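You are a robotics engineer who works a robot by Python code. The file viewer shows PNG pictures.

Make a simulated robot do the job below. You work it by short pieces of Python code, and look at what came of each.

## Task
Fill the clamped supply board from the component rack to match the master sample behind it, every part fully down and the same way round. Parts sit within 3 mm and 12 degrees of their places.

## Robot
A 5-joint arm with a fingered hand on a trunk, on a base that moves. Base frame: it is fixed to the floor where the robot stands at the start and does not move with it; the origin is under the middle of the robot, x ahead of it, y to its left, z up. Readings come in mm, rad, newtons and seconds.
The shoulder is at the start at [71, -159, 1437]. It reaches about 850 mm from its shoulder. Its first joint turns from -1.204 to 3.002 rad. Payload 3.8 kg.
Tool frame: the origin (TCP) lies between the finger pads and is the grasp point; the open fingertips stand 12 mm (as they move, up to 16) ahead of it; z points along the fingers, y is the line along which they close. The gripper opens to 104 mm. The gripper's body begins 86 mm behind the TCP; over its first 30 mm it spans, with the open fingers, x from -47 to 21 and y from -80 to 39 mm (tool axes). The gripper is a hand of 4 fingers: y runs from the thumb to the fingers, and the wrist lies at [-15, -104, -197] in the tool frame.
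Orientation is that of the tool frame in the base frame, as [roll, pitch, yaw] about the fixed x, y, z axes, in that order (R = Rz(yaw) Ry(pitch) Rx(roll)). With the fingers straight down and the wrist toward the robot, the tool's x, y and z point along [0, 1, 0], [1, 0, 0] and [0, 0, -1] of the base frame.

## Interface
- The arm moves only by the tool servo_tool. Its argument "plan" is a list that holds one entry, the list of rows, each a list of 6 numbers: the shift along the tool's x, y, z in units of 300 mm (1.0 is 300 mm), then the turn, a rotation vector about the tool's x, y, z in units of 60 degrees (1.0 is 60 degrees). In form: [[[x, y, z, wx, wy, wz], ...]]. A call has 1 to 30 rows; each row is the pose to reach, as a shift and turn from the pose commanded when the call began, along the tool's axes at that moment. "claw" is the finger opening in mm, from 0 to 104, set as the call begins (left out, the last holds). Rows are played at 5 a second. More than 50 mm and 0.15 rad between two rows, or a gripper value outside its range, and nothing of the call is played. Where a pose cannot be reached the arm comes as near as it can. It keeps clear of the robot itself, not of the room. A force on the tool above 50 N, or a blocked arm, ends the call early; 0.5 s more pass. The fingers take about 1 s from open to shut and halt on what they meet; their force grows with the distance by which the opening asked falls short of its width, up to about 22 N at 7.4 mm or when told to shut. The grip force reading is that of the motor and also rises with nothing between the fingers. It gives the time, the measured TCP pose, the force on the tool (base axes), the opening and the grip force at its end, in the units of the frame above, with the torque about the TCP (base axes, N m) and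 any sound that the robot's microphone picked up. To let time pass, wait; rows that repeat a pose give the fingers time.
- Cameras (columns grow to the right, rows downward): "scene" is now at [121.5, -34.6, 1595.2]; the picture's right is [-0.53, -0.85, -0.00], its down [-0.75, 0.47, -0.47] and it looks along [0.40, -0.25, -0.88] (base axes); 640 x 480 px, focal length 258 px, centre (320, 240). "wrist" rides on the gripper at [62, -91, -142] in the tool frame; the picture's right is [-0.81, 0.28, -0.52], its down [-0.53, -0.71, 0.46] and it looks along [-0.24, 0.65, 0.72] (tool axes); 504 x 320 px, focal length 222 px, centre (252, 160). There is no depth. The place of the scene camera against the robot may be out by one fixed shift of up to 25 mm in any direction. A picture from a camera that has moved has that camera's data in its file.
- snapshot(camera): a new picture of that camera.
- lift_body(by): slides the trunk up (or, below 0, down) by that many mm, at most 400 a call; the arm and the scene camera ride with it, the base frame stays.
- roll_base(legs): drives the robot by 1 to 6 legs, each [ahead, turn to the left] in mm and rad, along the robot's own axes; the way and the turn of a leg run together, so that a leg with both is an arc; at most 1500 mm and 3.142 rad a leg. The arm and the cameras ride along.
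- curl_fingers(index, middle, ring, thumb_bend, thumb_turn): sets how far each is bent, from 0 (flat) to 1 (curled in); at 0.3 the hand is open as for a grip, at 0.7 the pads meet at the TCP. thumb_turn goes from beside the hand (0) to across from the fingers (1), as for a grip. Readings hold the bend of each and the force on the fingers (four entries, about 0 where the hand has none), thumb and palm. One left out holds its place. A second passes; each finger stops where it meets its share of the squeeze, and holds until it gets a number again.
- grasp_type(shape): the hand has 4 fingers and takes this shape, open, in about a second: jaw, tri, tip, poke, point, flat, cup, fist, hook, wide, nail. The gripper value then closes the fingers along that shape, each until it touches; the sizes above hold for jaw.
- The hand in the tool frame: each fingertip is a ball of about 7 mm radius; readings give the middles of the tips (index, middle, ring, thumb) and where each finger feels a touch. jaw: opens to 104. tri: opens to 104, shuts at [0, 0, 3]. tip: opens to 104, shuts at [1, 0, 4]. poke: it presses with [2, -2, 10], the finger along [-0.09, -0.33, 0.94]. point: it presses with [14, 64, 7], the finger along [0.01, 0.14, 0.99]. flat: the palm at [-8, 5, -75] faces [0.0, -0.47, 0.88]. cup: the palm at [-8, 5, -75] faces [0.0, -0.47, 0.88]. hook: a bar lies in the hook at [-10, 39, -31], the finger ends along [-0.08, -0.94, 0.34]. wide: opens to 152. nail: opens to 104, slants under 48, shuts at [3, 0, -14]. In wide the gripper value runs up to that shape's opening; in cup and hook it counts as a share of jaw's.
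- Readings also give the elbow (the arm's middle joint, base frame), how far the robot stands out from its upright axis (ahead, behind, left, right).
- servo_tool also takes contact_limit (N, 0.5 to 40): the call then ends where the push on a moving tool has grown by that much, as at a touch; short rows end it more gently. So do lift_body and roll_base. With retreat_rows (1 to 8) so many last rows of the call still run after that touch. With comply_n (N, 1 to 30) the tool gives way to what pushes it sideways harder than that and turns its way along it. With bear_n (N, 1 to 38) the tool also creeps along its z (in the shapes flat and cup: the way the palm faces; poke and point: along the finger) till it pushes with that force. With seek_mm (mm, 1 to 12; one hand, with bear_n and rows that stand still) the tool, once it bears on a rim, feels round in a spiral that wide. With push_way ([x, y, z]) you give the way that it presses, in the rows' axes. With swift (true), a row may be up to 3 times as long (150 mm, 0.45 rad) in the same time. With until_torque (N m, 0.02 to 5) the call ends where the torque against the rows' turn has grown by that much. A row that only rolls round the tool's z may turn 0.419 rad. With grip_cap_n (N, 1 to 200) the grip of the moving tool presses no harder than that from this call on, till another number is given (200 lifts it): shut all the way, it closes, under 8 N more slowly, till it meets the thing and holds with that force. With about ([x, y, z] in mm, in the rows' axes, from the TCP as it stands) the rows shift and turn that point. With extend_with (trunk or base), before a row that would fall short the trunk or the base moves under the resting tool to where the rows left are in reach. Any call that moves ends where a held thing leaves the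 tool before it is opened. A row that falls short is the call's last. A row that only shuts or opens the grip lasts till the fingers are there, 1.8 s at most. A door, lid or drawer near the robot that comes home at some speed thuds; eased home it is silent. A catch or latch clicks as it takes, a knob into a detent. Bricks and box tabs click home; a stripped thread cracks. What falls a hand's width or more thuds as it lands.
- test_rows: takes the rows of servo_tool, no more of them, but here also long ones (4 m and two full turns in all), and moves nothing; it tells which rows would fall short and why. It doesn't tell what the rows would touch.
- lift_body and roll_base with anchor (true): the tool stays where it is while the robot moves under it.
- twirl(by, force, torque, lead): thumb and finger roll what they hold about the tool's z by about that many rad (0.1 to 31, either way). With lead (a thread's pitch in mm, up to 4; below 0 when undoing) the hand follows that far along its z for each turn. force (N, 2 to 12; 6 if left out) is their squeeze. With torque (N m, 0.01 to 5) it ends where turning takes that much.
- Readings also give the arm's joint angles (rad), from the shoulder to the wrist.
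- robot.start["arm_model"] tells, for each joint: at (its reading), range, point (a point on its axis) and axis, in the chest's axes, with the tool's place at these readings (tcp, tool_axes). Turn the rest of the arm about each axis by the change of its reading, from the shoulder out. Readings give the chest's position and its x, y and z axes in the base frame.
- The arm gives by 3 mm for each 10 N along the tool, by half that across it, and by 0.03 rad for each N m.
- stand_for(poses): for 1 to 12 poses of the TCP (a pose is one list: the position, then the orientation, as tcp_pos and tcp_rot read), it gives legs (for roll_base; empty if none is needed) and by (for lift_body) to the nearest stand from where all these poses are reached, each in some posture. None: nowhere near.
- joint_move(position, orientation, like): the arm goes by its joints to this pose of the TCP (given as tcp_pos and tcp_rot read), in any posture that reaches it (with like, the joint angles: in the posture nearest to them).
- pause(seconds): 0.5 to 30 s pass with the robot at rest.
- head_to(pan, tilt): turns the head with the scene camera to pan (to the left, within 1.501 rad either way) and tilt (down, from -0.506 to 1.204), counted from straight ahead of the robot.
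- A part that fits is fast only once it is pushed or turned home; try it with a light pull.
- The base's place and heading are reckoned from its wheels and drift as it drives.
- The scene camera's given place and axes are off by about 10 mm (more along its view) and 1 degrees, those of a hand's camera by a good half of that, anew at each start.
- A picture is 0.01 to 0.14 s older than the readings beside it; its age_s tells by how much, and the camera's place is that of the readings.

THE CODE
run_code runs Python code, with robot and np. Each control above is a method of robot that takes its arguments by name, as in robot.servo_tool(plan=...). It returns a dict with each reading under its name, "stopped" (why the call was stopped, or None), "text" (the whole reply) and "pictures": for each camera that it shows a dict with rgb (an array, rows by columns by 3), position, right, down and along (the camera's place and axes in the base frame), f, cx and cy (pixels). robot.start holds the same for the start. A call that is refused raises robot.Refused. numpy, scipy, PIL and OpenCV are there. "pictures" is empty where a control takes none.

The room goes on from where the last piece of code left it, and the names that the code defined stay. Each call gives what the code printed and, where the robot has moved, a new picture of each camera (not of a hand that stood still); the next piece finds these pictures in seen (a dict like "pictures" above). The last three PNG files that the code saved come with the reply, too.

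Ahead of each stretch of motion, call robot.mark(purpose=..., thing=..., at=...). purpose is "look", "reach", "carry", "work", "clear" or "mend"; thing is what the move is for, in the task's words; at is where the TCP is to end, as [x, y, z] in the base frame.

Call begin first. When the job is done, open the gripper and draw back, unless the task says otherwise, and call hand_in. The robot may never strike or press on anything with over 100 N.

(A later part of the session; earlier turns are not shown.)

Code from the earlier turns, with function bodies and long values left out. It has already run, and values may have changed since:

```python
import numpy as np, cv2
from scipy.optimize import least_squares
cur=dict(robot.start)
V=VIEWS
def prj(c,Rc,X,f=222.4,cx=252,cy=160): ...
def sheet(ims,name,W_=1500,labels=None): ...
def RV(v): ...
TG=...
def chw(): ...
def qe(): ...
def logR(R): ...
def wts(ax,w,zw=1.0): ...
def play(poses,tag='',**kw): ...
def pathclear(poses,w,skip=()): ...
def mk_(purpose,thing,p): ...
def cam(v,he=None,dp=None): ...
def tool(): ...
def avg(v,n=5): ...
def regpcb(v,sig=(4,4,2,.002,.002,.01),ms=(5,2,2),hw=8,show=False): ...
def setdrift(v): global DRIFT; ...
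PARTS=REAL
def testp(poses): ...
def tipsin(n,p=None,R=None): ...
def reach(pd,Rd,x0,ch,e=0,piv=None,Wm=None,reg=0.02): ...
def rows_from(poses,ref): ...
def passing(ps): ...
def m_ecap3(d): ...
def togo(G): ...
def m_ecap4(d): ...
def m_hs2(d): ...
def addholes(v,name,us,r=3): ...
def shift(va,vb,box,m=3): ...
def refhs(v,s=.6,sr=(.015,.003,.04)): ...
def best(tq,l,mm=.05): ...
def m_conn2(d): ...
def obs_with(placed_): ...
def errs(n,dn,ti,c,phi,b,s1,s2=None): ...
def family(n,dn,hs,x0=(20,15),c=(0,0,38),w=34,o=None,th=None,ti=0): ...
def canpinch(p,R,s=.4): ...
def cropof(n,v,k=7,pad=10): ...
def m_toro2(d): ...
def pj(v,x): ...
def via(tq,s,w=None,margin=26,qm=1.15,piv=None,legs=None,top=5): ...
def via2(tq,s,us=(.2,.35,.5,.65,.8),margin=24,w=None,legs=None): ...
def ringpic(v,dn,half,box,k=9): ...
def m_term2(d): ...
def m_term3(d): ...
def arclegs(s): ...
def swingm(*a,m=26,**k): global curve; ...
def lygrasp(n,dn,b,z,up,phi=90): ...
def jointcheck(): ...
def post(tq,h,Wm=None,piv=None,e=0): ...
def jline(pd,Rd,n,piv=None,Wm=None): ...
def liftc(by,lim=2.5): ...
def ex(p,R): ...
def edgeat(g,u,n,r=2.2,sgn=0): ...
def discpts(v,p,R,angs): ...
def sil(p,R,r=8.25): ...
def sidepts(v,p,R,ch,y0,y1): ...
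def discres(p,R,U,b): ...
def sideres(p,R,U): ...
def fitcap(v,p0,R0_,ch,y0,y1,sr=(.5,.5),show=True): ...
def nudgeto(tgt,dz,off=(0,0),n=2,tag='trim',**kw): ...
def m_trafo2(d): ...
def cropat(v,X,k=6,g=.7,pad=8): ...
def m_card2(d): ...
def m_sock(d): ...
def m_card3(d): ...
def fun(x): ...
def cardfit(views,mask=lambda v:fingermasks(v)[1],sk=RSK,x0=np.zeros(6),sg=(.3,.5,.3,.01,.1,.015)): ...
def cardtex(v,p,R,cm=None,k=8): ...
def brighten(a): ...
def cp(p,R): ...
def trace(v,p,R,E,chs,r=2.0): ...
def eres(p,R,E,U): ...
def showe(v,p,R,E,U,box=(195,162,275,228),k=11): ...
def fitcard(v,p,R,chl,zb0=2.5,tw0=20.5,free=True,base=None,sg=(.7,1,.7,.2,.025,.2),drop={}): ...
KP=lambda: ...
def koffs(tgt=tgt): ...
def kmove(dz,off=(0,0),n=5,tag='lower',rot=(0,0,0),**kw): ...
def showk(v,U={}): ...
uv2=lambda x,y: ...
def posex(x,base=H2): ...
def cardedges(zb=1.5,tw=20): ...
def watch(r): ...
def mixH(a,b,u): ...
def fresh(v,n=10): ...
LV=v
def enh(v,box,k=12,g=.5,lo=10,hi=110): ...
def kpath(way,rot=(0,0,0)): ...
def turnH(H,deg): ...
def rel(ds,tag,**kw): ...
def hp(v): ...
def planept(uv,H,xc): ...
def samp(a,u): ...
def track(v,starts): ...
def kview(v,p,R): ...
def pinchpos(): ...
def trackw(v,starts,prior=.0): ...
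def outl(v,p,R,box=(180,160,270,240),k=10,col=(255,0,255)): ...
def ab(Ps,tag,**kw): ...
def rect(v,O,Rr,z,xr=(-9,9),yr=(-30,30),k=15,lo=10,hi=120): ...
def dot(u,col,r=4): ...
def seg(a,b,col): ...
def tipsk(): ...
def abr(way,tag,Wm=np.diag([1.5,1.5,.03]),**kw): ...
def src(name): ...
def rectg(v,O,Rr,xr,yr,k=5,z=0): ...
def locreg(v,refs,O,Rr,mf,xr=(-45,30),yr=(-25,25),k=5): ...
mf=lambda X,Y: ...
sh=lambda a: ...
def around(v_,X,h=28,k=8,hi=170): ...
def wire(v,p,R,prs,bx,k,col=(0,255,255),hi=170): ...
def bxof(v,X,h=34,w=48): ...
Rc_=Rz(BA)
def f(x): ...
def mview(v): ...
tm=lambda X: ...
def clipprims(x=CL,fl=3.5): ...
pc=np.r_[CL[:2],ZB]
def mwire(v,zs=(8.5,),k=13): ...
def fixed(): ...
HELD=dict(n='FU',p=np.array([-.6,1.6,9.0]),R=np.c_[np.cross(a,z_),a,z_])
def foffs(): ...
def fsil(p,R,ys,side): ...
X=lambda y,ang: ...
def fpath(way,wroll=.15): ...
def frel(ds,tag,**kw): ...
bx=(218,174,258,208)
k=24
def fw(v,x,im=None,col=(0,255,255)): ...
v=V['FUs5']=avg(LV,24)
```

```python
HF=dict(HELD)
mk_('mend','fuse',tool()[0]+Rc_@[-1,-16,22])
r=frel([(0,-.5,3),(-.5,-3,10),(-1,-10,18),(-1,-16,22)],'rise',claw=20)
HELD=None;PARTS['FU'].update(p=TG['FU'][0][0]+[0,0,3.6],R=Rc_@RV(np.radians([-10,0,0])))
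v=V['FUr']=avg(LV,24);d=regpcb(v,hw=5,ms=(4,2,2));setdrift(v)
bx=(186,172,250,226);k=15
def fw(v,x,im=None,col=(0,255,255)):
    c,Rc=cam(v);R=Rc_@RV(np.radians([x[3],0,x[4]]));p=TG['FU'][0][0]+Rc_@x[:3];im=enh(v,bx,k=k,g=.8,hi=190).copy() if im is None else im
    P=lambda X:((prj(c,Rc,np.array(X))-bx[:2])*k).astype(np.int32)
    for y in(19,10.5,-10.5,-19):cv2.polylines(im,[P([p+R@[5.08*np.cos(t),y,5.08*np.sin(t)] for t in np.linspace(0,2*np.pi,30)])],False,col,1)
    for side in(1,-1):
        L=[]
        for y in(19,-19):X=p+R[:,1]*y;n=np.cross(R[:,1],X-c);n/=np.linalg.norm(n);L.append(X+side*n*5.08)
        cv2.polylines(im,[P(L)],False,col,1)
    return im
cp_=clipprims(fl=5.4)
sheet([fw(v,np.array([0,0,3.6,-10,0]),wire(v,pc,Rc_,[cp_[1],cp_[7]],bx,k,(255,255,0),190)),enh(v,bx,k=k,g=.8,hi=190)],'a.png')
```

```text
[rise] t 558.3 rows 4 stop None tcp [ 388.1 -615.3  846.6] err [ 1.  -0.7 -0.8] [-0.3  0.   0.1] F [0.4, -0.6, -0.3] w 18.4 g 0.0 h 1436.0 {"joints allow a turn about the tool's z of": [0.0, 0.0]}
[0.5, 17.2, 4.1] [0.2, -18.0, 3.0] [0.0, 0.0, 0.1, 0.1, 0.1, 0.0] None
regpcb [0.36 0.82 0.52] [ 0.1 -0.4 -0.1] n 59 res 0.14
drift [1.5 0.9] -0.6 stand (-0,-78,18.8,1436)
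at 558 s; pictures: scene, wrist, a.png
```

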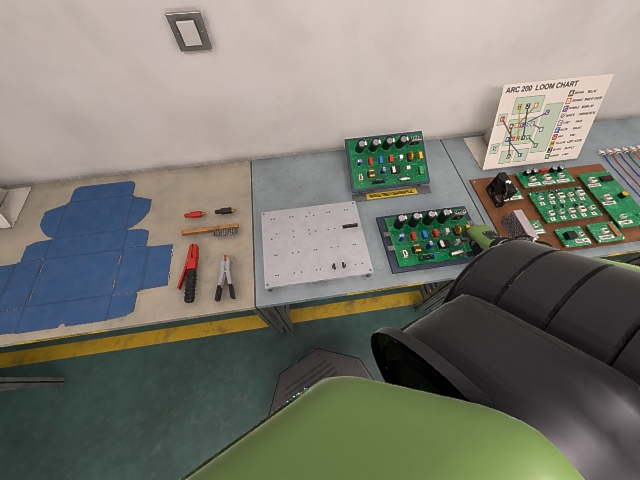

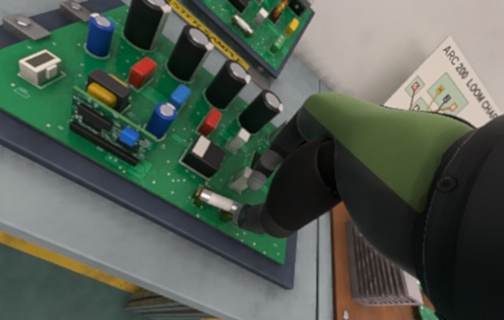

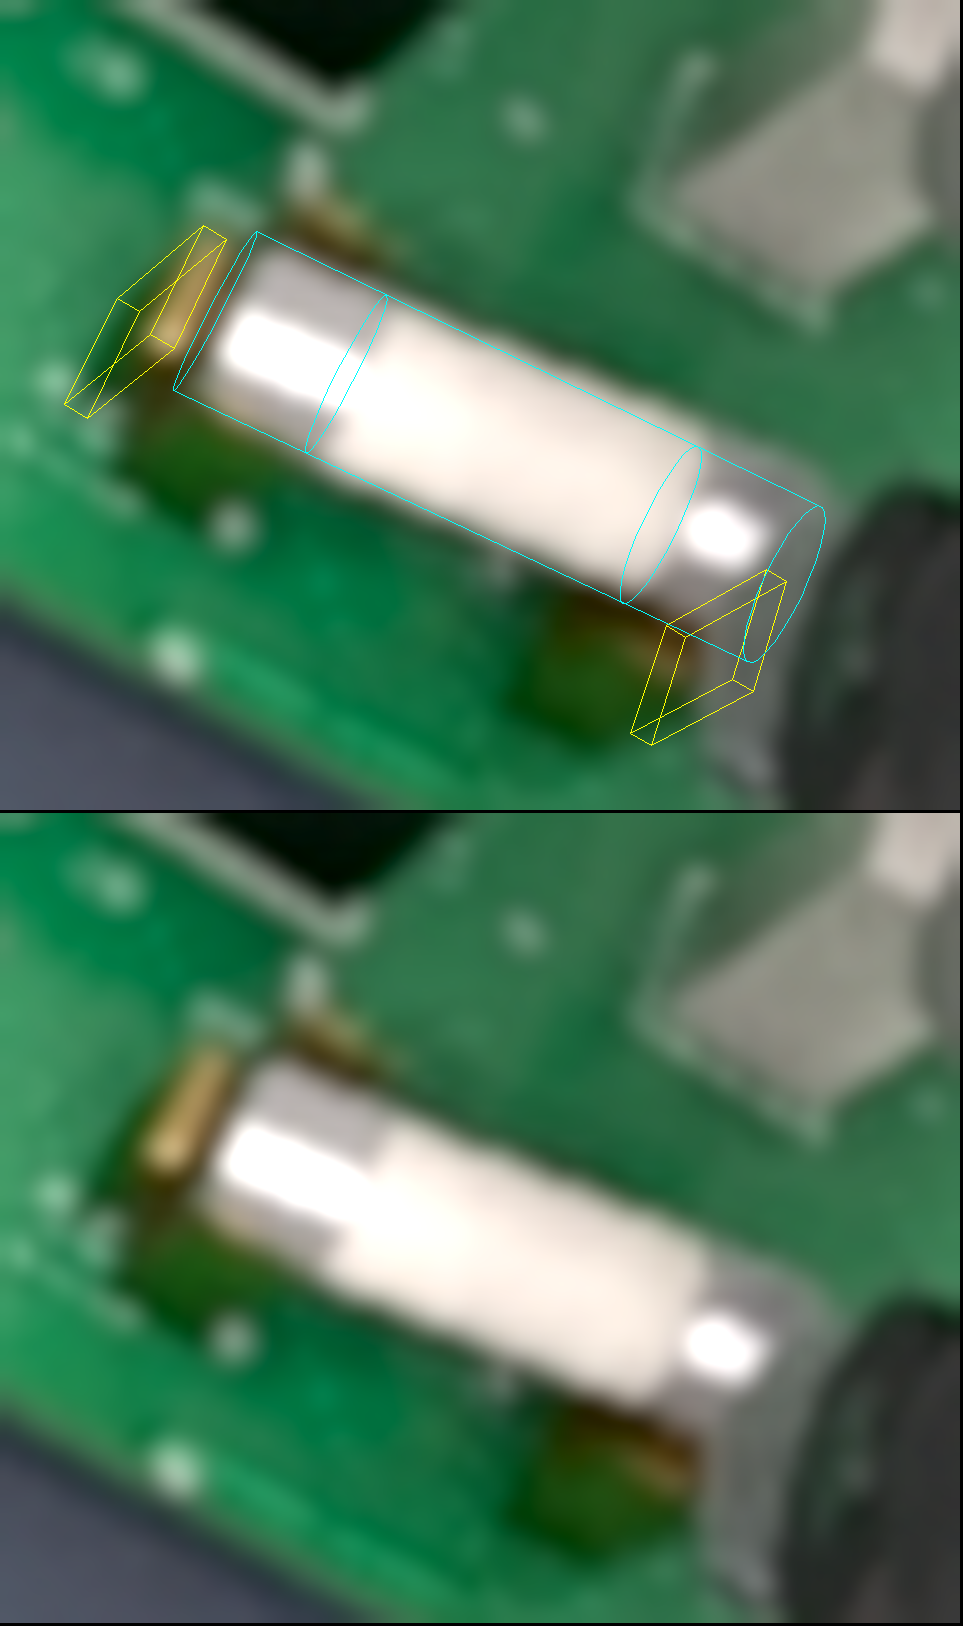

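```python
c,Rc=cam(v);g=v['rgb'].astype(float)@np.array([1,0,.5])
def fpose(x):return TG['FU'][0][0]+Rc_@x[:3],Rc_@RV(np.radians([x[3],0,x[4]]))
def fitfuse(v,x0,sx=.35):
    c,Rc=cam(v);g=v['rgb'].astype(float)@np.array([1,0,.5]);g2=v['rgb'].astype(float)@np.array([1,0,-.6]);x=np.array(x0,float)
    def sil(x,side,ys):
        p,R=fpose(x);o=[]
        for y in ys:X=p+R[:,1]*y;n=np.cross(R[:,1],X-c);n/=np.linalg.norm(n);o.append(prj(c,Rc,X+side*n*5.0))
        return np.array(o)
    def band(x,y):
        p,R=fpose(x);w=R.T@(c-p);a0=np.arctan2(w[0],w[2]);return np.array([prj(c,Rc,p+R@[5*np.sin(a0+a),y,5*np.cos(a0+a)]) for a in(-.9,-.7,.7,.9)])
    for it in range(3):
        ys=np.arange(9,-9.1,-1.5);A=sil(x,1,ys);t=A[-1]-A[0];t/=np.linalg.norm(t);n=np.array([t[1],-t[0]])
        E={s_:np.array([edgeat(g,a_,n,2.)[0] for a_ in sil(x,s_,ys)]) for s_ in(1,-1)};Bn={y:np.array([edgeat(g,a_,t,2.)[0] for a_ in band(x,y)]) for y in(10.5,-10.5)}
        def f(z):
            x=z[:5];return np.r_[np.concatenate([((E[s_]-sil(x,s_,ys))@n+s_*z[5])/.25 for s_ in(1,-1)]),np.concatenate([((Bn[y]-band(x,y))@t+np.sign(y)*z[6])/.35 for y in Bn]),x[0]/sx,x[4]/.8,z[5]/1,z[6]/1]
        o=least_squares(f,np.r_[x,0,0],loss='soft_l1');x=o.x[:5]
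    print('fuse across, along, height, tilt, yaw',x.round(2),'sd',np.sqrt(np.diag(np.linalg.inv(o.jac.T@o.jac)))[:5].round(2),o.x[5:].round(2));return x
xf=fitfuse(v,[0,0,4.8,-13,0]);sheet([fw(v,xf,wire(v,pc,Rc_,[cp_[1],cp_[7]],bx,k,(255,255,0),190))],'a.png')
```

```text
fuse across, along, height, tilt, yaw [  0.    -0.41   4.52 -16.95   0.01] sd [0.35 0.26 0.56 1.58 0.79] [ 0.22 -0.44]
at 558 s; pictures: a.png
```

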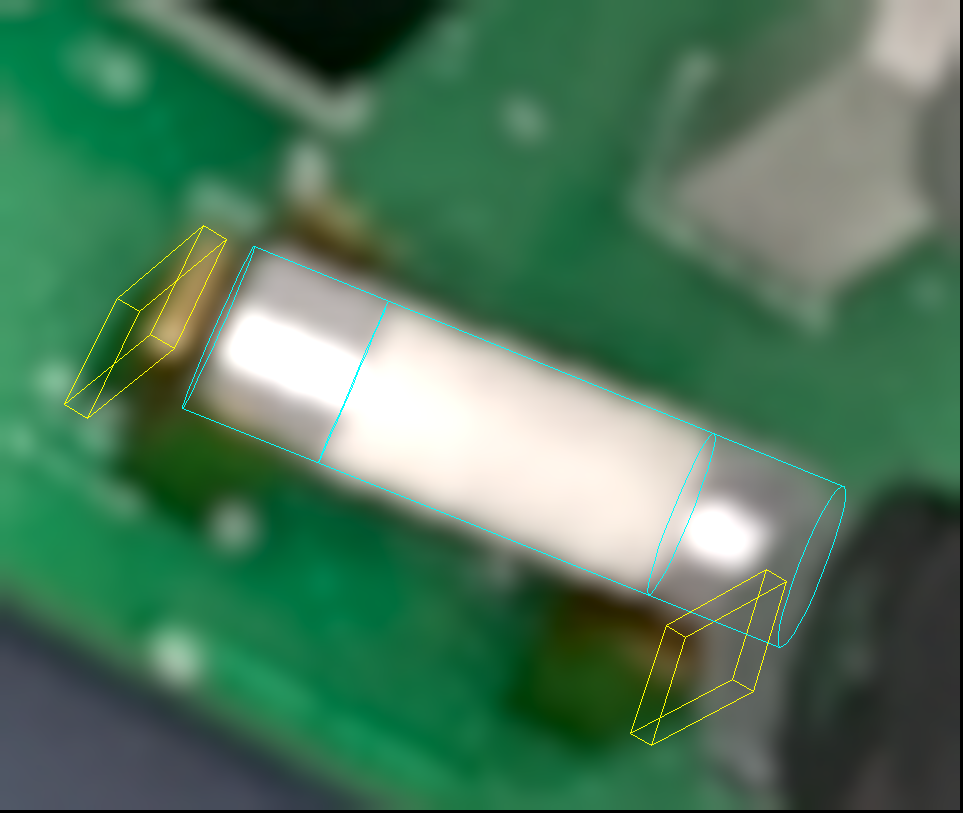

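```python
PARTS['FU']['p'],PARTS['FU']['R']=fpose(xf)
pg=np.array([.4,1.3,5.4])
def fab(way,tag,dry=False,wroll=.12,**kw):
    """way: (place of the grip point against the seat, turn about the board's x in degrees)"""
    x,e=qe();ch=chw();pt,Rt=tool();out=[];Wm=wts(Rc_[:,1],wroll,1.5)
    for P,a in way:
        Rd=RV(Rc_[:,0]*np.radians(a))@Rt;x,p,R=reach(TG['FU'][0][0]+Rc_@np.array(P,float)-Rd@pg,Rd,x,ch,e,pg,Wm);out.append((p,R))
    print('turn',np.degrees(Rc_.T@logR(out[-1][1]@Rt.T)).round(1),'z',(Rc_.T@out[-1][1][:,2]).round(2),x.round(2),testp(out),pathclear(out,kw.get('claw',cur['gripper_width']) or 8,('FU',)))
    if not dry:r=play(out,tag,**kw);print(gpos().round(2),cur['fingertips'][0],cur['fingertips'][3],cur['finger forces'],(Rc_.T@cur['contact_force']).round(1),r.get('heard'));return r
def gpos():
    pt,Rt=tool();return Rc_.T@(pt+Rt@pg-TG['FU'][0][0])
A=gpos();B=np.array([0,-.6,6.0]);print(A,(Rc_.T@tool()[1]).round(2))
way=[(A+(B-A)*np.array([u,min(1,u*1.5),u]),-6.5*min(1,u*1.4)) for u in(.25,.55,.8,.95,1)]
fab(way,'down',dry=True)
```

```text
[  0.95 -11.66  31.23] [[ 0.03  1.    0.08]
 [ 1.   -0.02 -0.08]
 [-0.08  0.08 -0.99]]
turn [-6.5  1.7  0.1] z [ 0.05 -0.19 -0.98] [-0.57  0.85  1.02 -0.02  1.  ] None {'clips': (6.9, 4), 'RL': (8.7, 4), 'pcb': (10.4, 4)}
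at 558 s; pictures: scene, wrist
```

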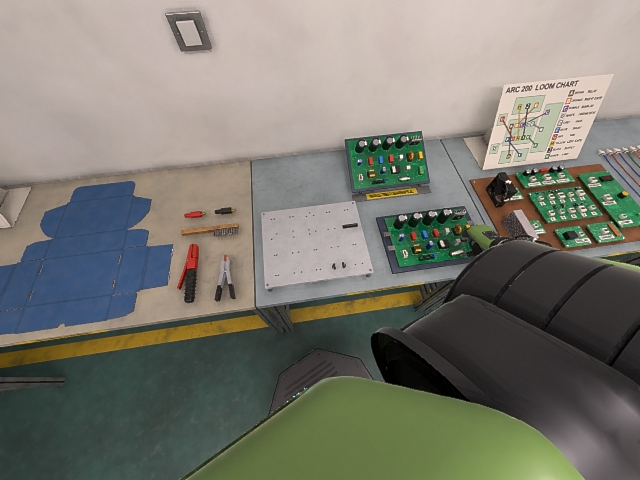

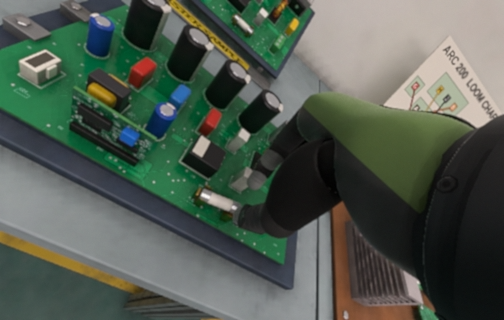

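```python
mk_('reach','fuse',TG['FU'][0][0]+[0,0,10])
r=fab(way,'down')
v=V['FUd2']=avg(LV,16);d=regpcb(v,hw=5,ms=(4,2,2));setdrift(v);print(gpos());tipsin('FU')
bx=(210,170,274,224);sheet([fw(v,xf)],'a.png')
```

```text
turn [-6.5  1.7  0.1] z [ 0.05 -0.19 -0.98] [-0.57  0.85  1.02 -0.02  1.  ] None {'clips': (6.9, 4), 'RL': (8.7, 4), 'pcb': (10.4, 4)}
[down] t 559.6 rows 5 stop None tcp [ 387.2 -604.   822.4] err [-1.5 -1.2  0.5] [-0.1  0.2 -0.2] F [0.5, 0.0, -0.1] w 18.4 g 0.0 h 1436.0 {"joints allow a turn about the tool's z of": [0.0, 0.0]}
[-1.4  -1.94  6.49] [0.5, 17.2, 4.1] [0.2, -18.0, 3.0] [0.0, 0.0, 0.1, 0.0, 0.0, 0.1] [ 0.5  0.  -0.1] None
regpcb [0.2  0.79 0.26] [-0.5 -0.6  0.8] n 76 res 0.15
drift [0.5 1.8] -0.59 stand (-1,-77,18.8,1436)
[-1.12 -1.12  6.86]
tips in part [[15.9, -1.9, 4.0], [-19.3, -1.3, 3.7]] above rack [np.float64(-6.6), np.float64(-7.1)] [0.0, 0.0, 0.1, 0.0, 0.0, 0.1]
at 560 s; pictures: scene, wrist, a.png
```

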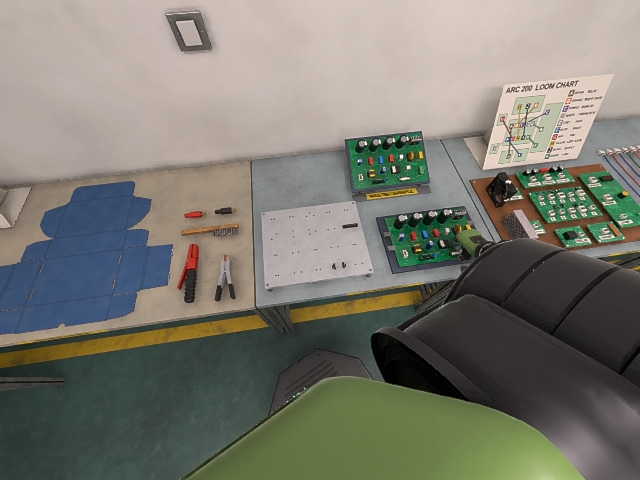

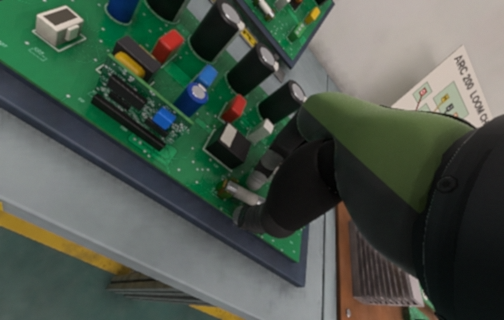

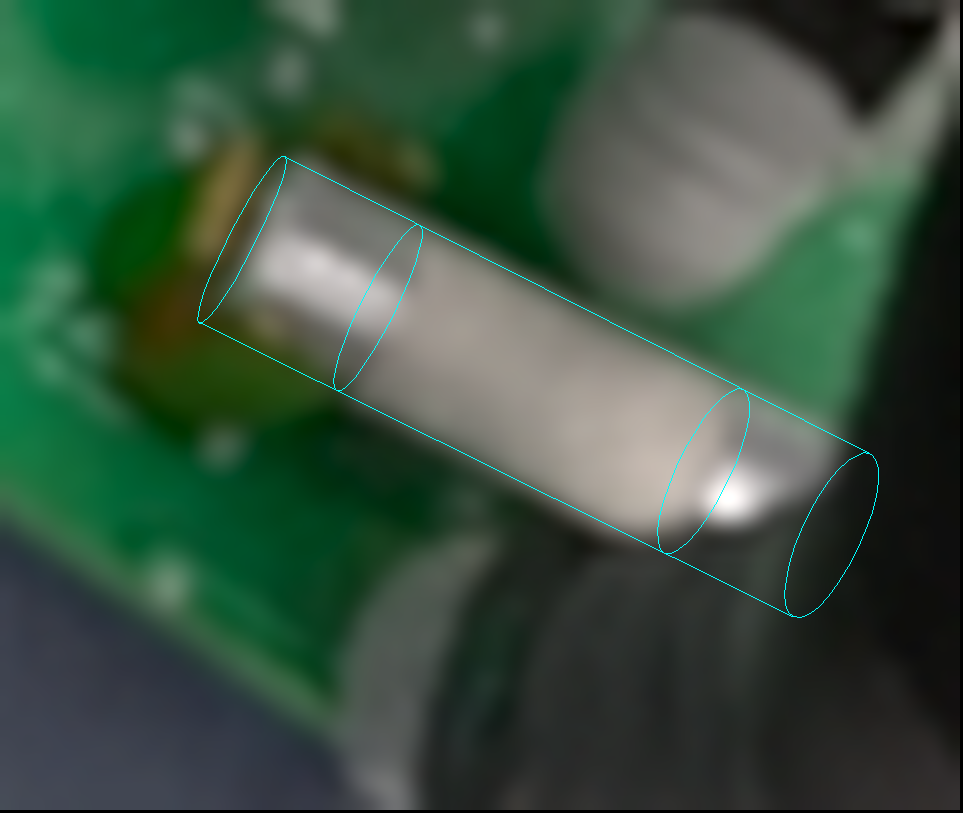

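```python
r=fab([((-.2,-.6,5.4),0),((0,-.5,4.8),0),((0,-.5,4.8),0),((0,-.5,4.8),0),((0,-.5,4.8),0)],'close',claw=0,grip_cap_n=14)
v=V['FUg2']=avg(LV,16);d=regpcb(v,hw=5,ms=(4,2,2));setdrift(v);print(gpos(),cur['touch'],cur['gripper_width']);tipsin('FU')
sheet([fw(v,xf)],'a.png')
```

```text
turn [-0.  -0.2 -0. ] z [ 0.05 -0.19 -0.98] [-0.56  0.85  1.01 -0.02  1.  ] None {'clips': (4.3, 2), 'pcb': (9.2, 2), 'RL': (10.5, 1)}
[close] t 561.1 rows 5 stop None tcp [ 386.1 -603.1  820.6] err [-2.6 -0.3 -0.1] [-0.1  0.3 -0.2] F [0.6, -2.1, 3.1] w 7.4 g 14.0 h 1436.1 {'mean force': [0.69, -0.22, 1.53], 'touch': [[3.8, 7.7, 4.5], None, None, [1.5, -1.6, 4.7]], "joints allow a turn about the tool's z of": [0.0, 0.0]}
[-2.61 -1.09  4.65] [4.9, 11.2, 4.1] [1.4, -7.2, 1.6] [12.6, 0.0, 0.0, 0.0, 10.5, 0.0] [ 0.8 -2.   3.1] None
regpcb [ 1.   -1.59 -0.24] [-0.2 -3.5  2.1] n 74 res 0.15
drift [ 0.2 -0.6] -0.45 stand (-1,-80,18.9,1436)
[-0.83 -2.36  4.75] [[3.8, 7.7, 4.5], None, None, [1.5, -1.6, 4.7]] 7.4
tips in part [[10.3, 2.1, 1.9], [-8.3, -1.1, 3.2]] above rack [np.float64(-9.8), np.float64(-7.6)] [12.6, 0.0, 0.0, 0.0, 10.5, 0.0]
at 561 s; pictures: scene, wrist, a.png
```

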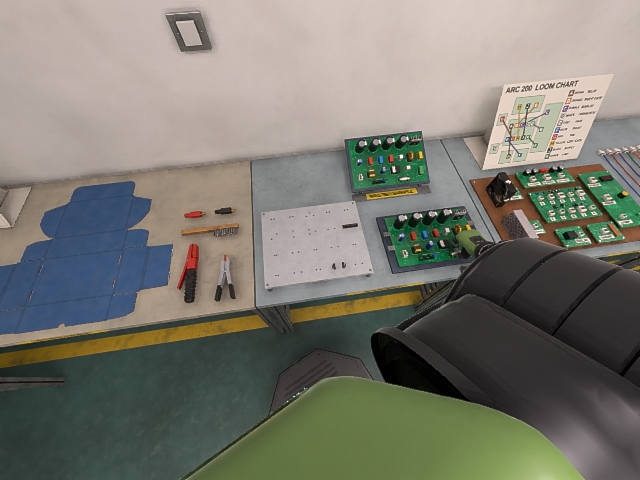

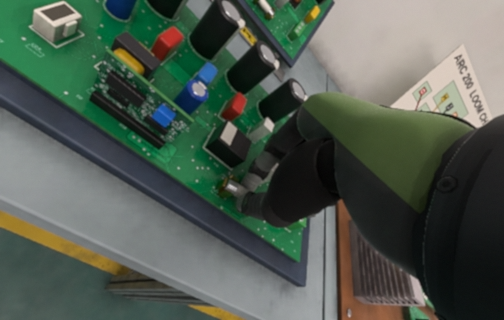

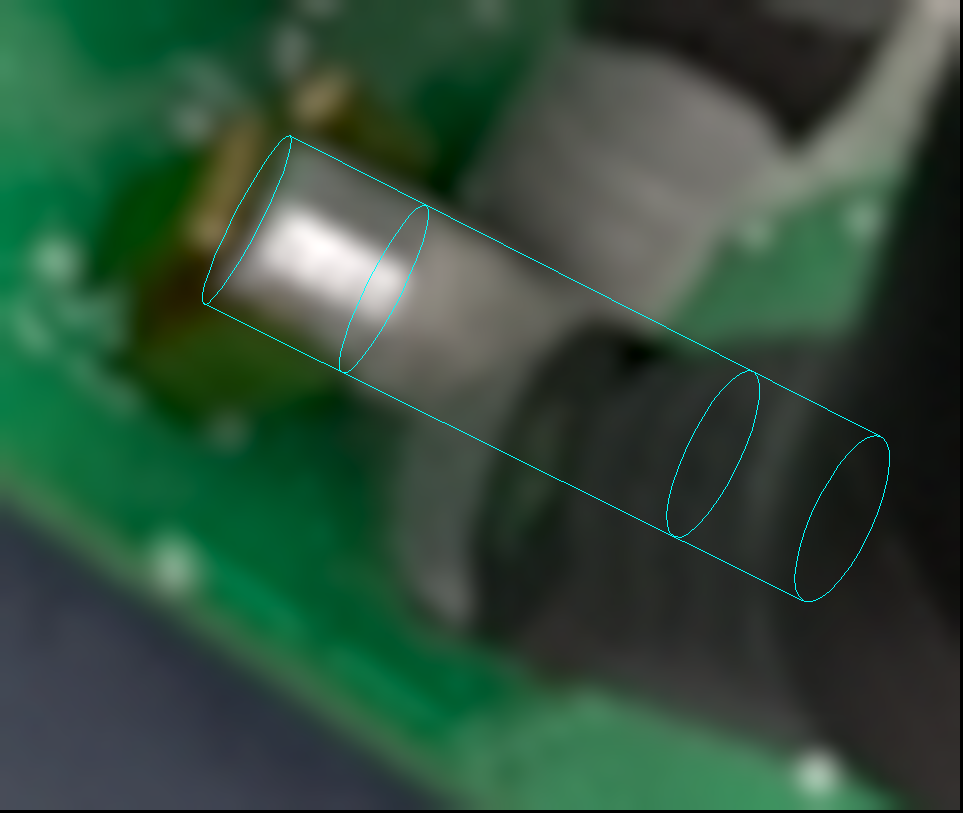

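```python
pt,Rt=tool();pg=Rt.T@(PARTS['FU']['p']-pt);print(pg,gpos())
A=gpos();B=np.array([0,.6,4.6])
way=[(A+(B-A)*u,15.5*u) for u in(.12,.35,.62,.87,1)]
mk_('work','fuse',TG['FU'][0][0]+[0,0,10])
r=fab(way,'level',contact_limit=8)
v=V['FUg3']=avg(LV,16);d=regpcb(v,hw=5,ms=(4,2,2));setdrift(v);print(gpos(),cur['touch'],cur['gripper_width'])
sheet([fw(v,np.array([0,0,4.5,0,0]),wire(v,pc,Rc_,[cp_[1],cp_[7]],bx,k,(255,255,0),190)),enh(v,bx,k=k,g=.8,hi=190)],'a.png')
```

```text
[2.38 2.09 5.29] [ 0.   -0.41  4.52]
turn [ 15.1 -12.    1.5] z [ 0.25  0.07 -0.97] [-0.4   0.77  0.56  0.59  1.06] None {'clips': (2.9, 0), 'pcb': (6.0, 4), 'RL': (12.7, 0)}
[level] t 562.5 rows 5 stop None tcp [ 385.8 -605.   819.5] err [-0.8 -0.3 -0.1] [ 0.  -0.1 -0. ] F [-1.6, -3.2, 4.7] w 6.8 g 13.8 h 1436.1 {'touch': [[5.0, 8.0, 4.9], None, None, [1.4, -2.3, 4.3]], "joints allow a turn about the tool's z of": [0.0, 0.0]}
[-0.81  0.28  4.54] [5.1, 11.5, 3.8] [1.6, -6.1, 1.9] [11.8, 0.1, 0.1, 0.1, 13.5, 0.0] [-1.3 -3.3  4.7] None
regpcb [ 0.09  0.75 -0.03] [ 0.3 -0.3 -1.7] n 44 res 0.11
drift [1.6 1.2] -0.58 stand (-1,-78,18.8,1436)
[-0.84  0.85  4.52] [[5.0, 8.0, 4.9], None, None, [1.4, -2.3, 4.3]] 6.8
at 563 s; pictures: scene, wrist, a.png
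```

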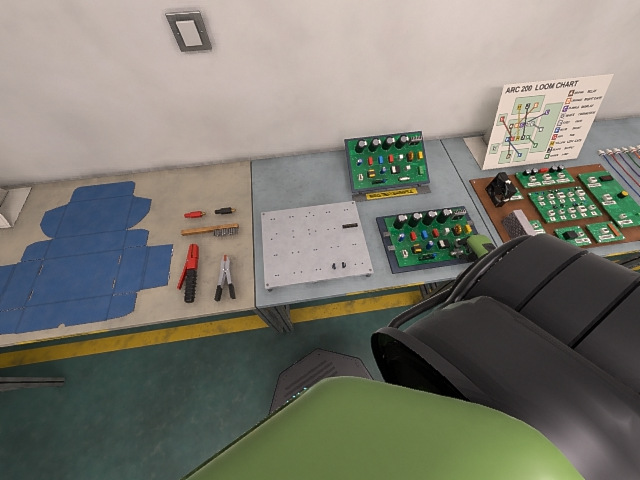

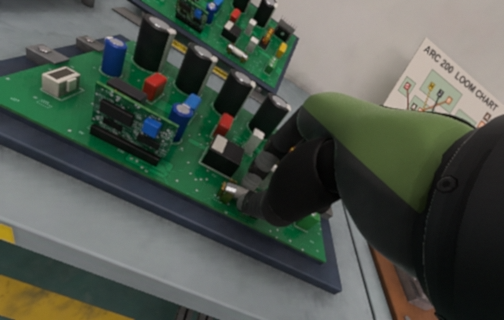

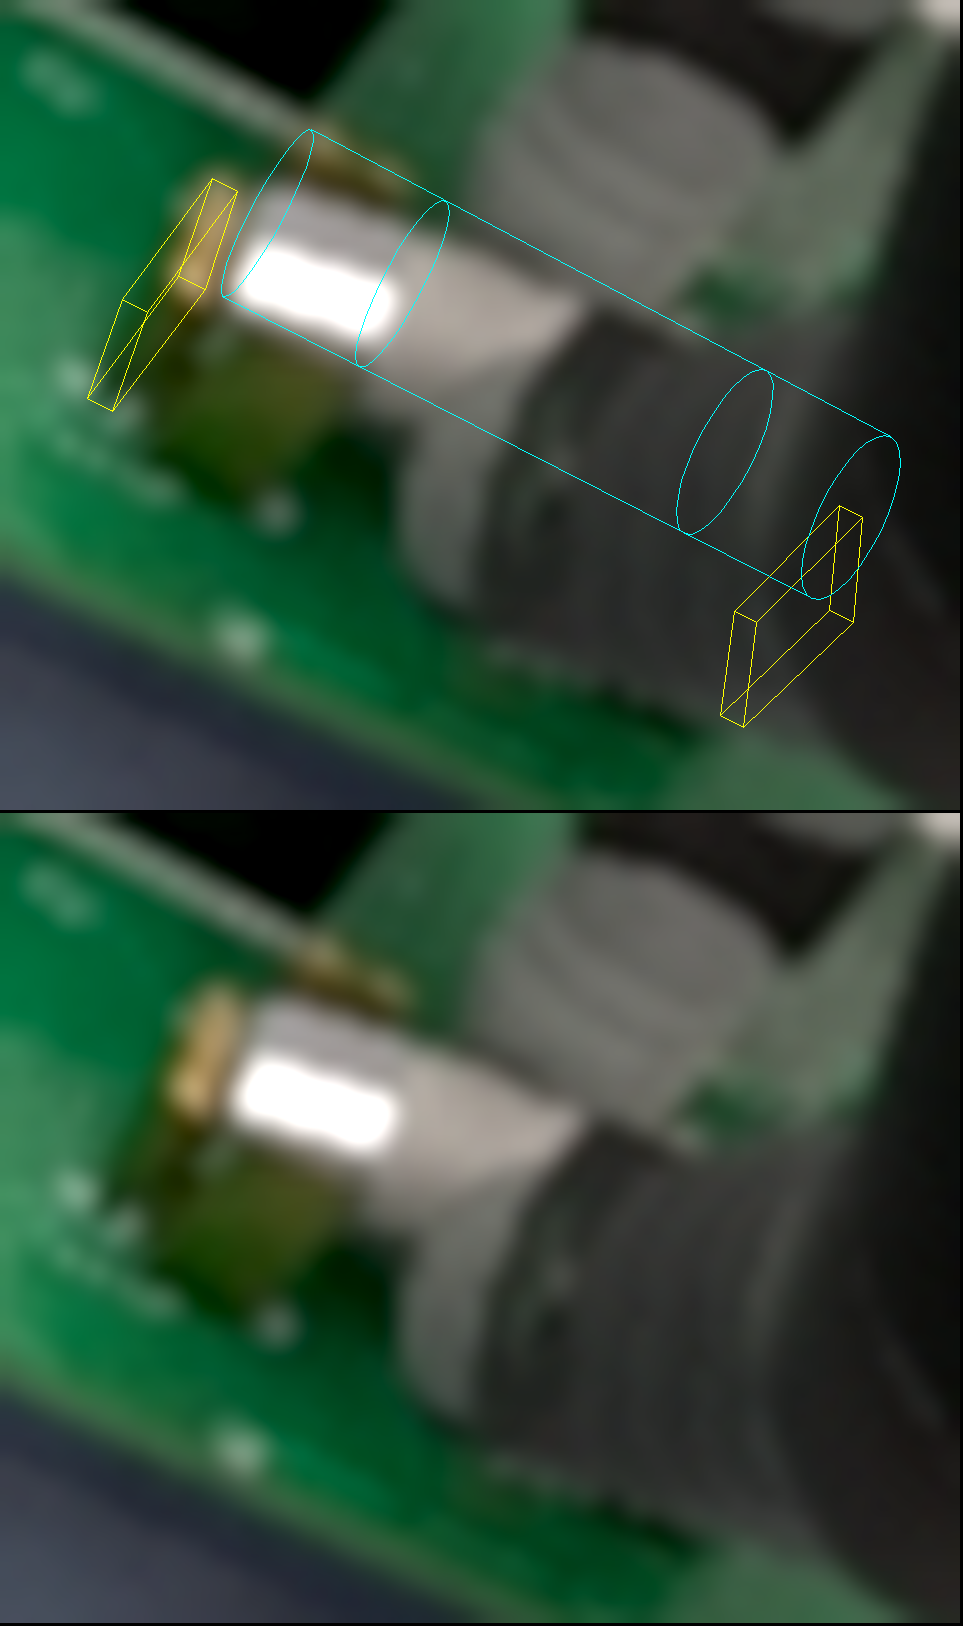

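```python
V['FUg3']=v=fresh(v,30)
def edges_(v,x,ys,bands,R0=5.0):
    c,Rc=cam(v);g=v['rgb'].astype(float)@np.array([1,0,.5]);p,R=fpose(x)
    def sil(x,side,ys):
        p,R=fpose(x);o=[]
        for y in ys:X=p+R[:,1]*y;n=np.cross(R[:,1],X-c);n/=np.linalg.norm(n);o.append(prj(c,Rc,X+side*n*R0))
        return np.array(o)
    A=sil(x,1,[10,-10]);t=A[-1]-A[0];t/=np.linalg.norm(t);n=np.array([t[1],-t[0]])
    E={s_:np.array([edgeat(g,a_,n,2.)[0] for a_ in sil(x,s_,ys[s_])]) for s_ in ys}
    return lambda x,b:np.concatenate([((E[s_]-sil(x,s_,ys[s_]))@n+s_*b) for s_ in ys])
k=20;bx=(218,170,262,208);ims=[]
for key,x in(('FUg3',[.6,0,3.4,-11,3]),('FUg2',[.6,-.4,3.4,-11,3]),('FUd2',[.6,-.4,3.4,-11,3])):
    ims.append(fw(V[key],np.array(x,float),wire(V[key],pc,Rc_,[cp_[1]],bx,k,(255,255,0),190)))
sheet(ims,'a.png')
for key in('FUr','FUd2','FUg3'):
    d_=Rc_.T@(TG['FU'][0][0]-cam(V[key])[0]);print(key,np.degrees(np.arctan2(d_[0],-d_[2])).round(),np.degrees(np.arctan2(d_[1],-d_[2])).round())
```

```text
FUr 32.0 -20.0
FUd2 36.0 -33.0
FUg3 46.0 -22.0
at 563 s; pictures: none, as the robot has not moved
```

View /workdir/runs/start0/a.png

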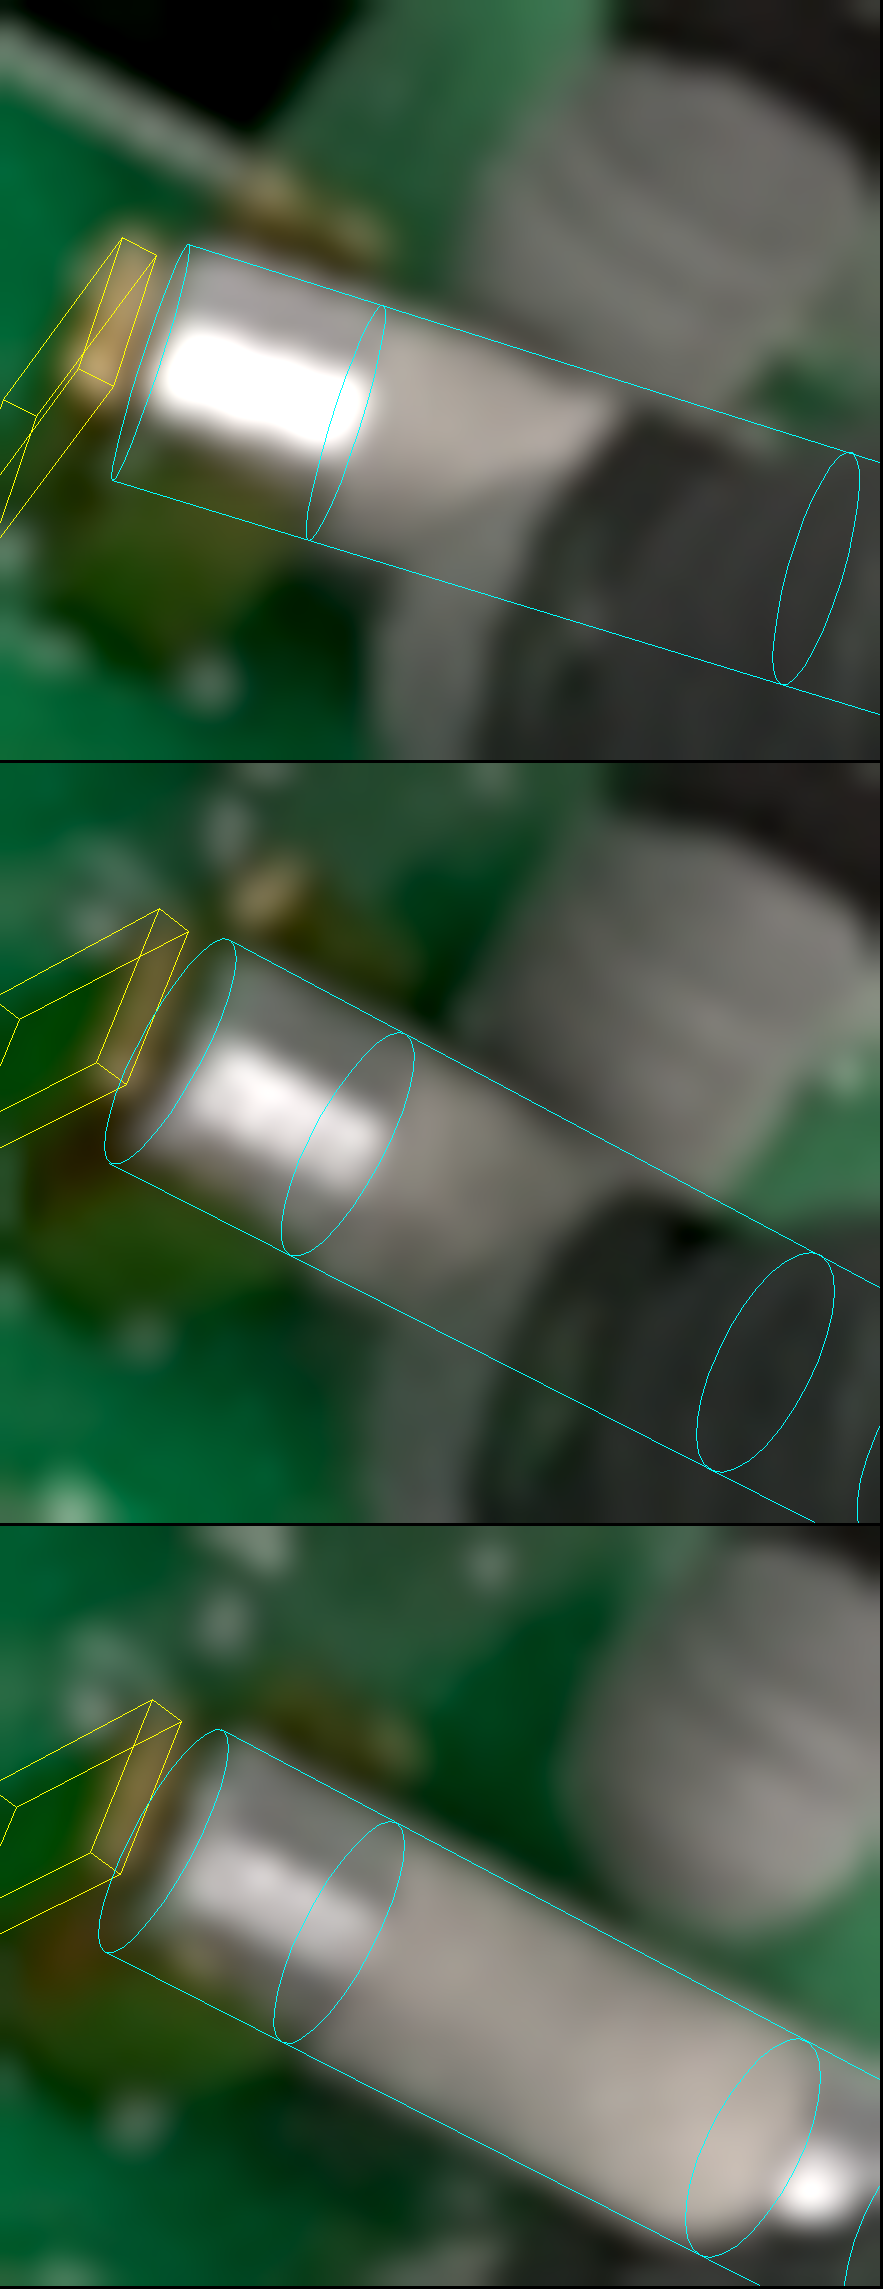

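```python
def step(d,**kw):
    x,e=qe();ch=chw();pt,Rt=tool();out=[];Wm=wts(Rc_[:,1],.3,1.5);P0=pt+Rt@pg
    for u in(.5,1):
        x,p,R=reach(P0+Rc_@np.array(d,float)*u-Rt@pg,Rt,x,ch,e,pg,Wm);out.append((p,R))
    r=robot.servo_tool(plan=[rows_from(tool(),out)],contact_limit=22,**kw) if 0 else play(out,'press',contact_limit=22,**kw)
    F=Rc_.T@cur['contact_force'];print('   pos',gpos().round(1),'F',F.round(1),cur['fingertips'][0],cur['fingertips'][3],cur['grip_force'],r.get('heard'));return r,F
mk_('work','fuse',TG['FU'][0][0]+[0,0,5]);cur.pop('heard',None)
F=Rc_.T@cur['contact_force'];Ft=np.array([0,-1.]);ff=np.array([-.25,.15])
for i in range(7):
    dz=min(3.8,max(1.5,(30-F[2])*.45));lat=np.clip(.35*(F[:2]-Ft),-2,2)+ff*dz
    r,F=step(np.r_[lat,-dz])
    if r.get('heard') or r['stopped'] or F[2]>27.5 or gpos()[2]<-.5:break
v=V['FUs6']=avg(LV,16);d=regpcb(v,hw=5,ms=(4,2,2));print(gpos(),cur['touch'])
k=15;bx=(210,170,274,224);sheet([fw(v,np.array([0,0,0,0,0.]),wire(v,pc,Rc_,[cp_[1],cp_[7]],bx,k,(255,255,0),190)),enh(v,bx,k=k,g=.8,hi=190)],'a.png')
```

```text
[press] t 563.3 rows 2 stop None tcp [ 385.7 -604.9  817.6] err [ 1.3 -0.3  1.9] [ 0.3 -0.1 -0. ] F [-0.6, -2.5, 9.6] w 6.4 g 13.7 h 1434.1 {'touch': [[4.1, 7.2, 5.6], None, None, [1.6, -2.0, 5.4]], "joints allow a turn about the tool's z of": [0.0, 0.0]}
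   pos [-0.9  0.4  2.6] F [-0.4 -2.5  9.6] [5.1, 11.5, 3.8] [2.2, -6.9, 2.3] 13.7 None
[press] t 564.0 rows 2 stop None tcp [ 385.5 -605.   815.8] err [ 0.9 -0.3  1.9] [-0.1 -0.1  0.3] F [-2.5, -3.9, 13.8] w 6.5 g 13.7 h 1434.0 {'touch': [[5.4, 7.1, 4.9], None, None, [2.6, -1.8, 4.4]], "joints allow a turn about the tool's z of": [0.0, 0.0], 'heard': 'snap'}
   pos [-1.1  0.2  0.8] F [-2.1 -4.1 13.8] [5.1, 11.5, 3.8] [3.4, -7.9, 2.4] 13.7 snap
regpcb [-0.11  0.28 -0.22] [ 0.5 -0.   1.1] n 41 res 0.12
[-1.19  0.73  0.51] [[5.4, 7.1, 4.9], None, None, [2.6, -1.8, 4.4]]
at 564 s; pictures: scene, wrist, a.png
```

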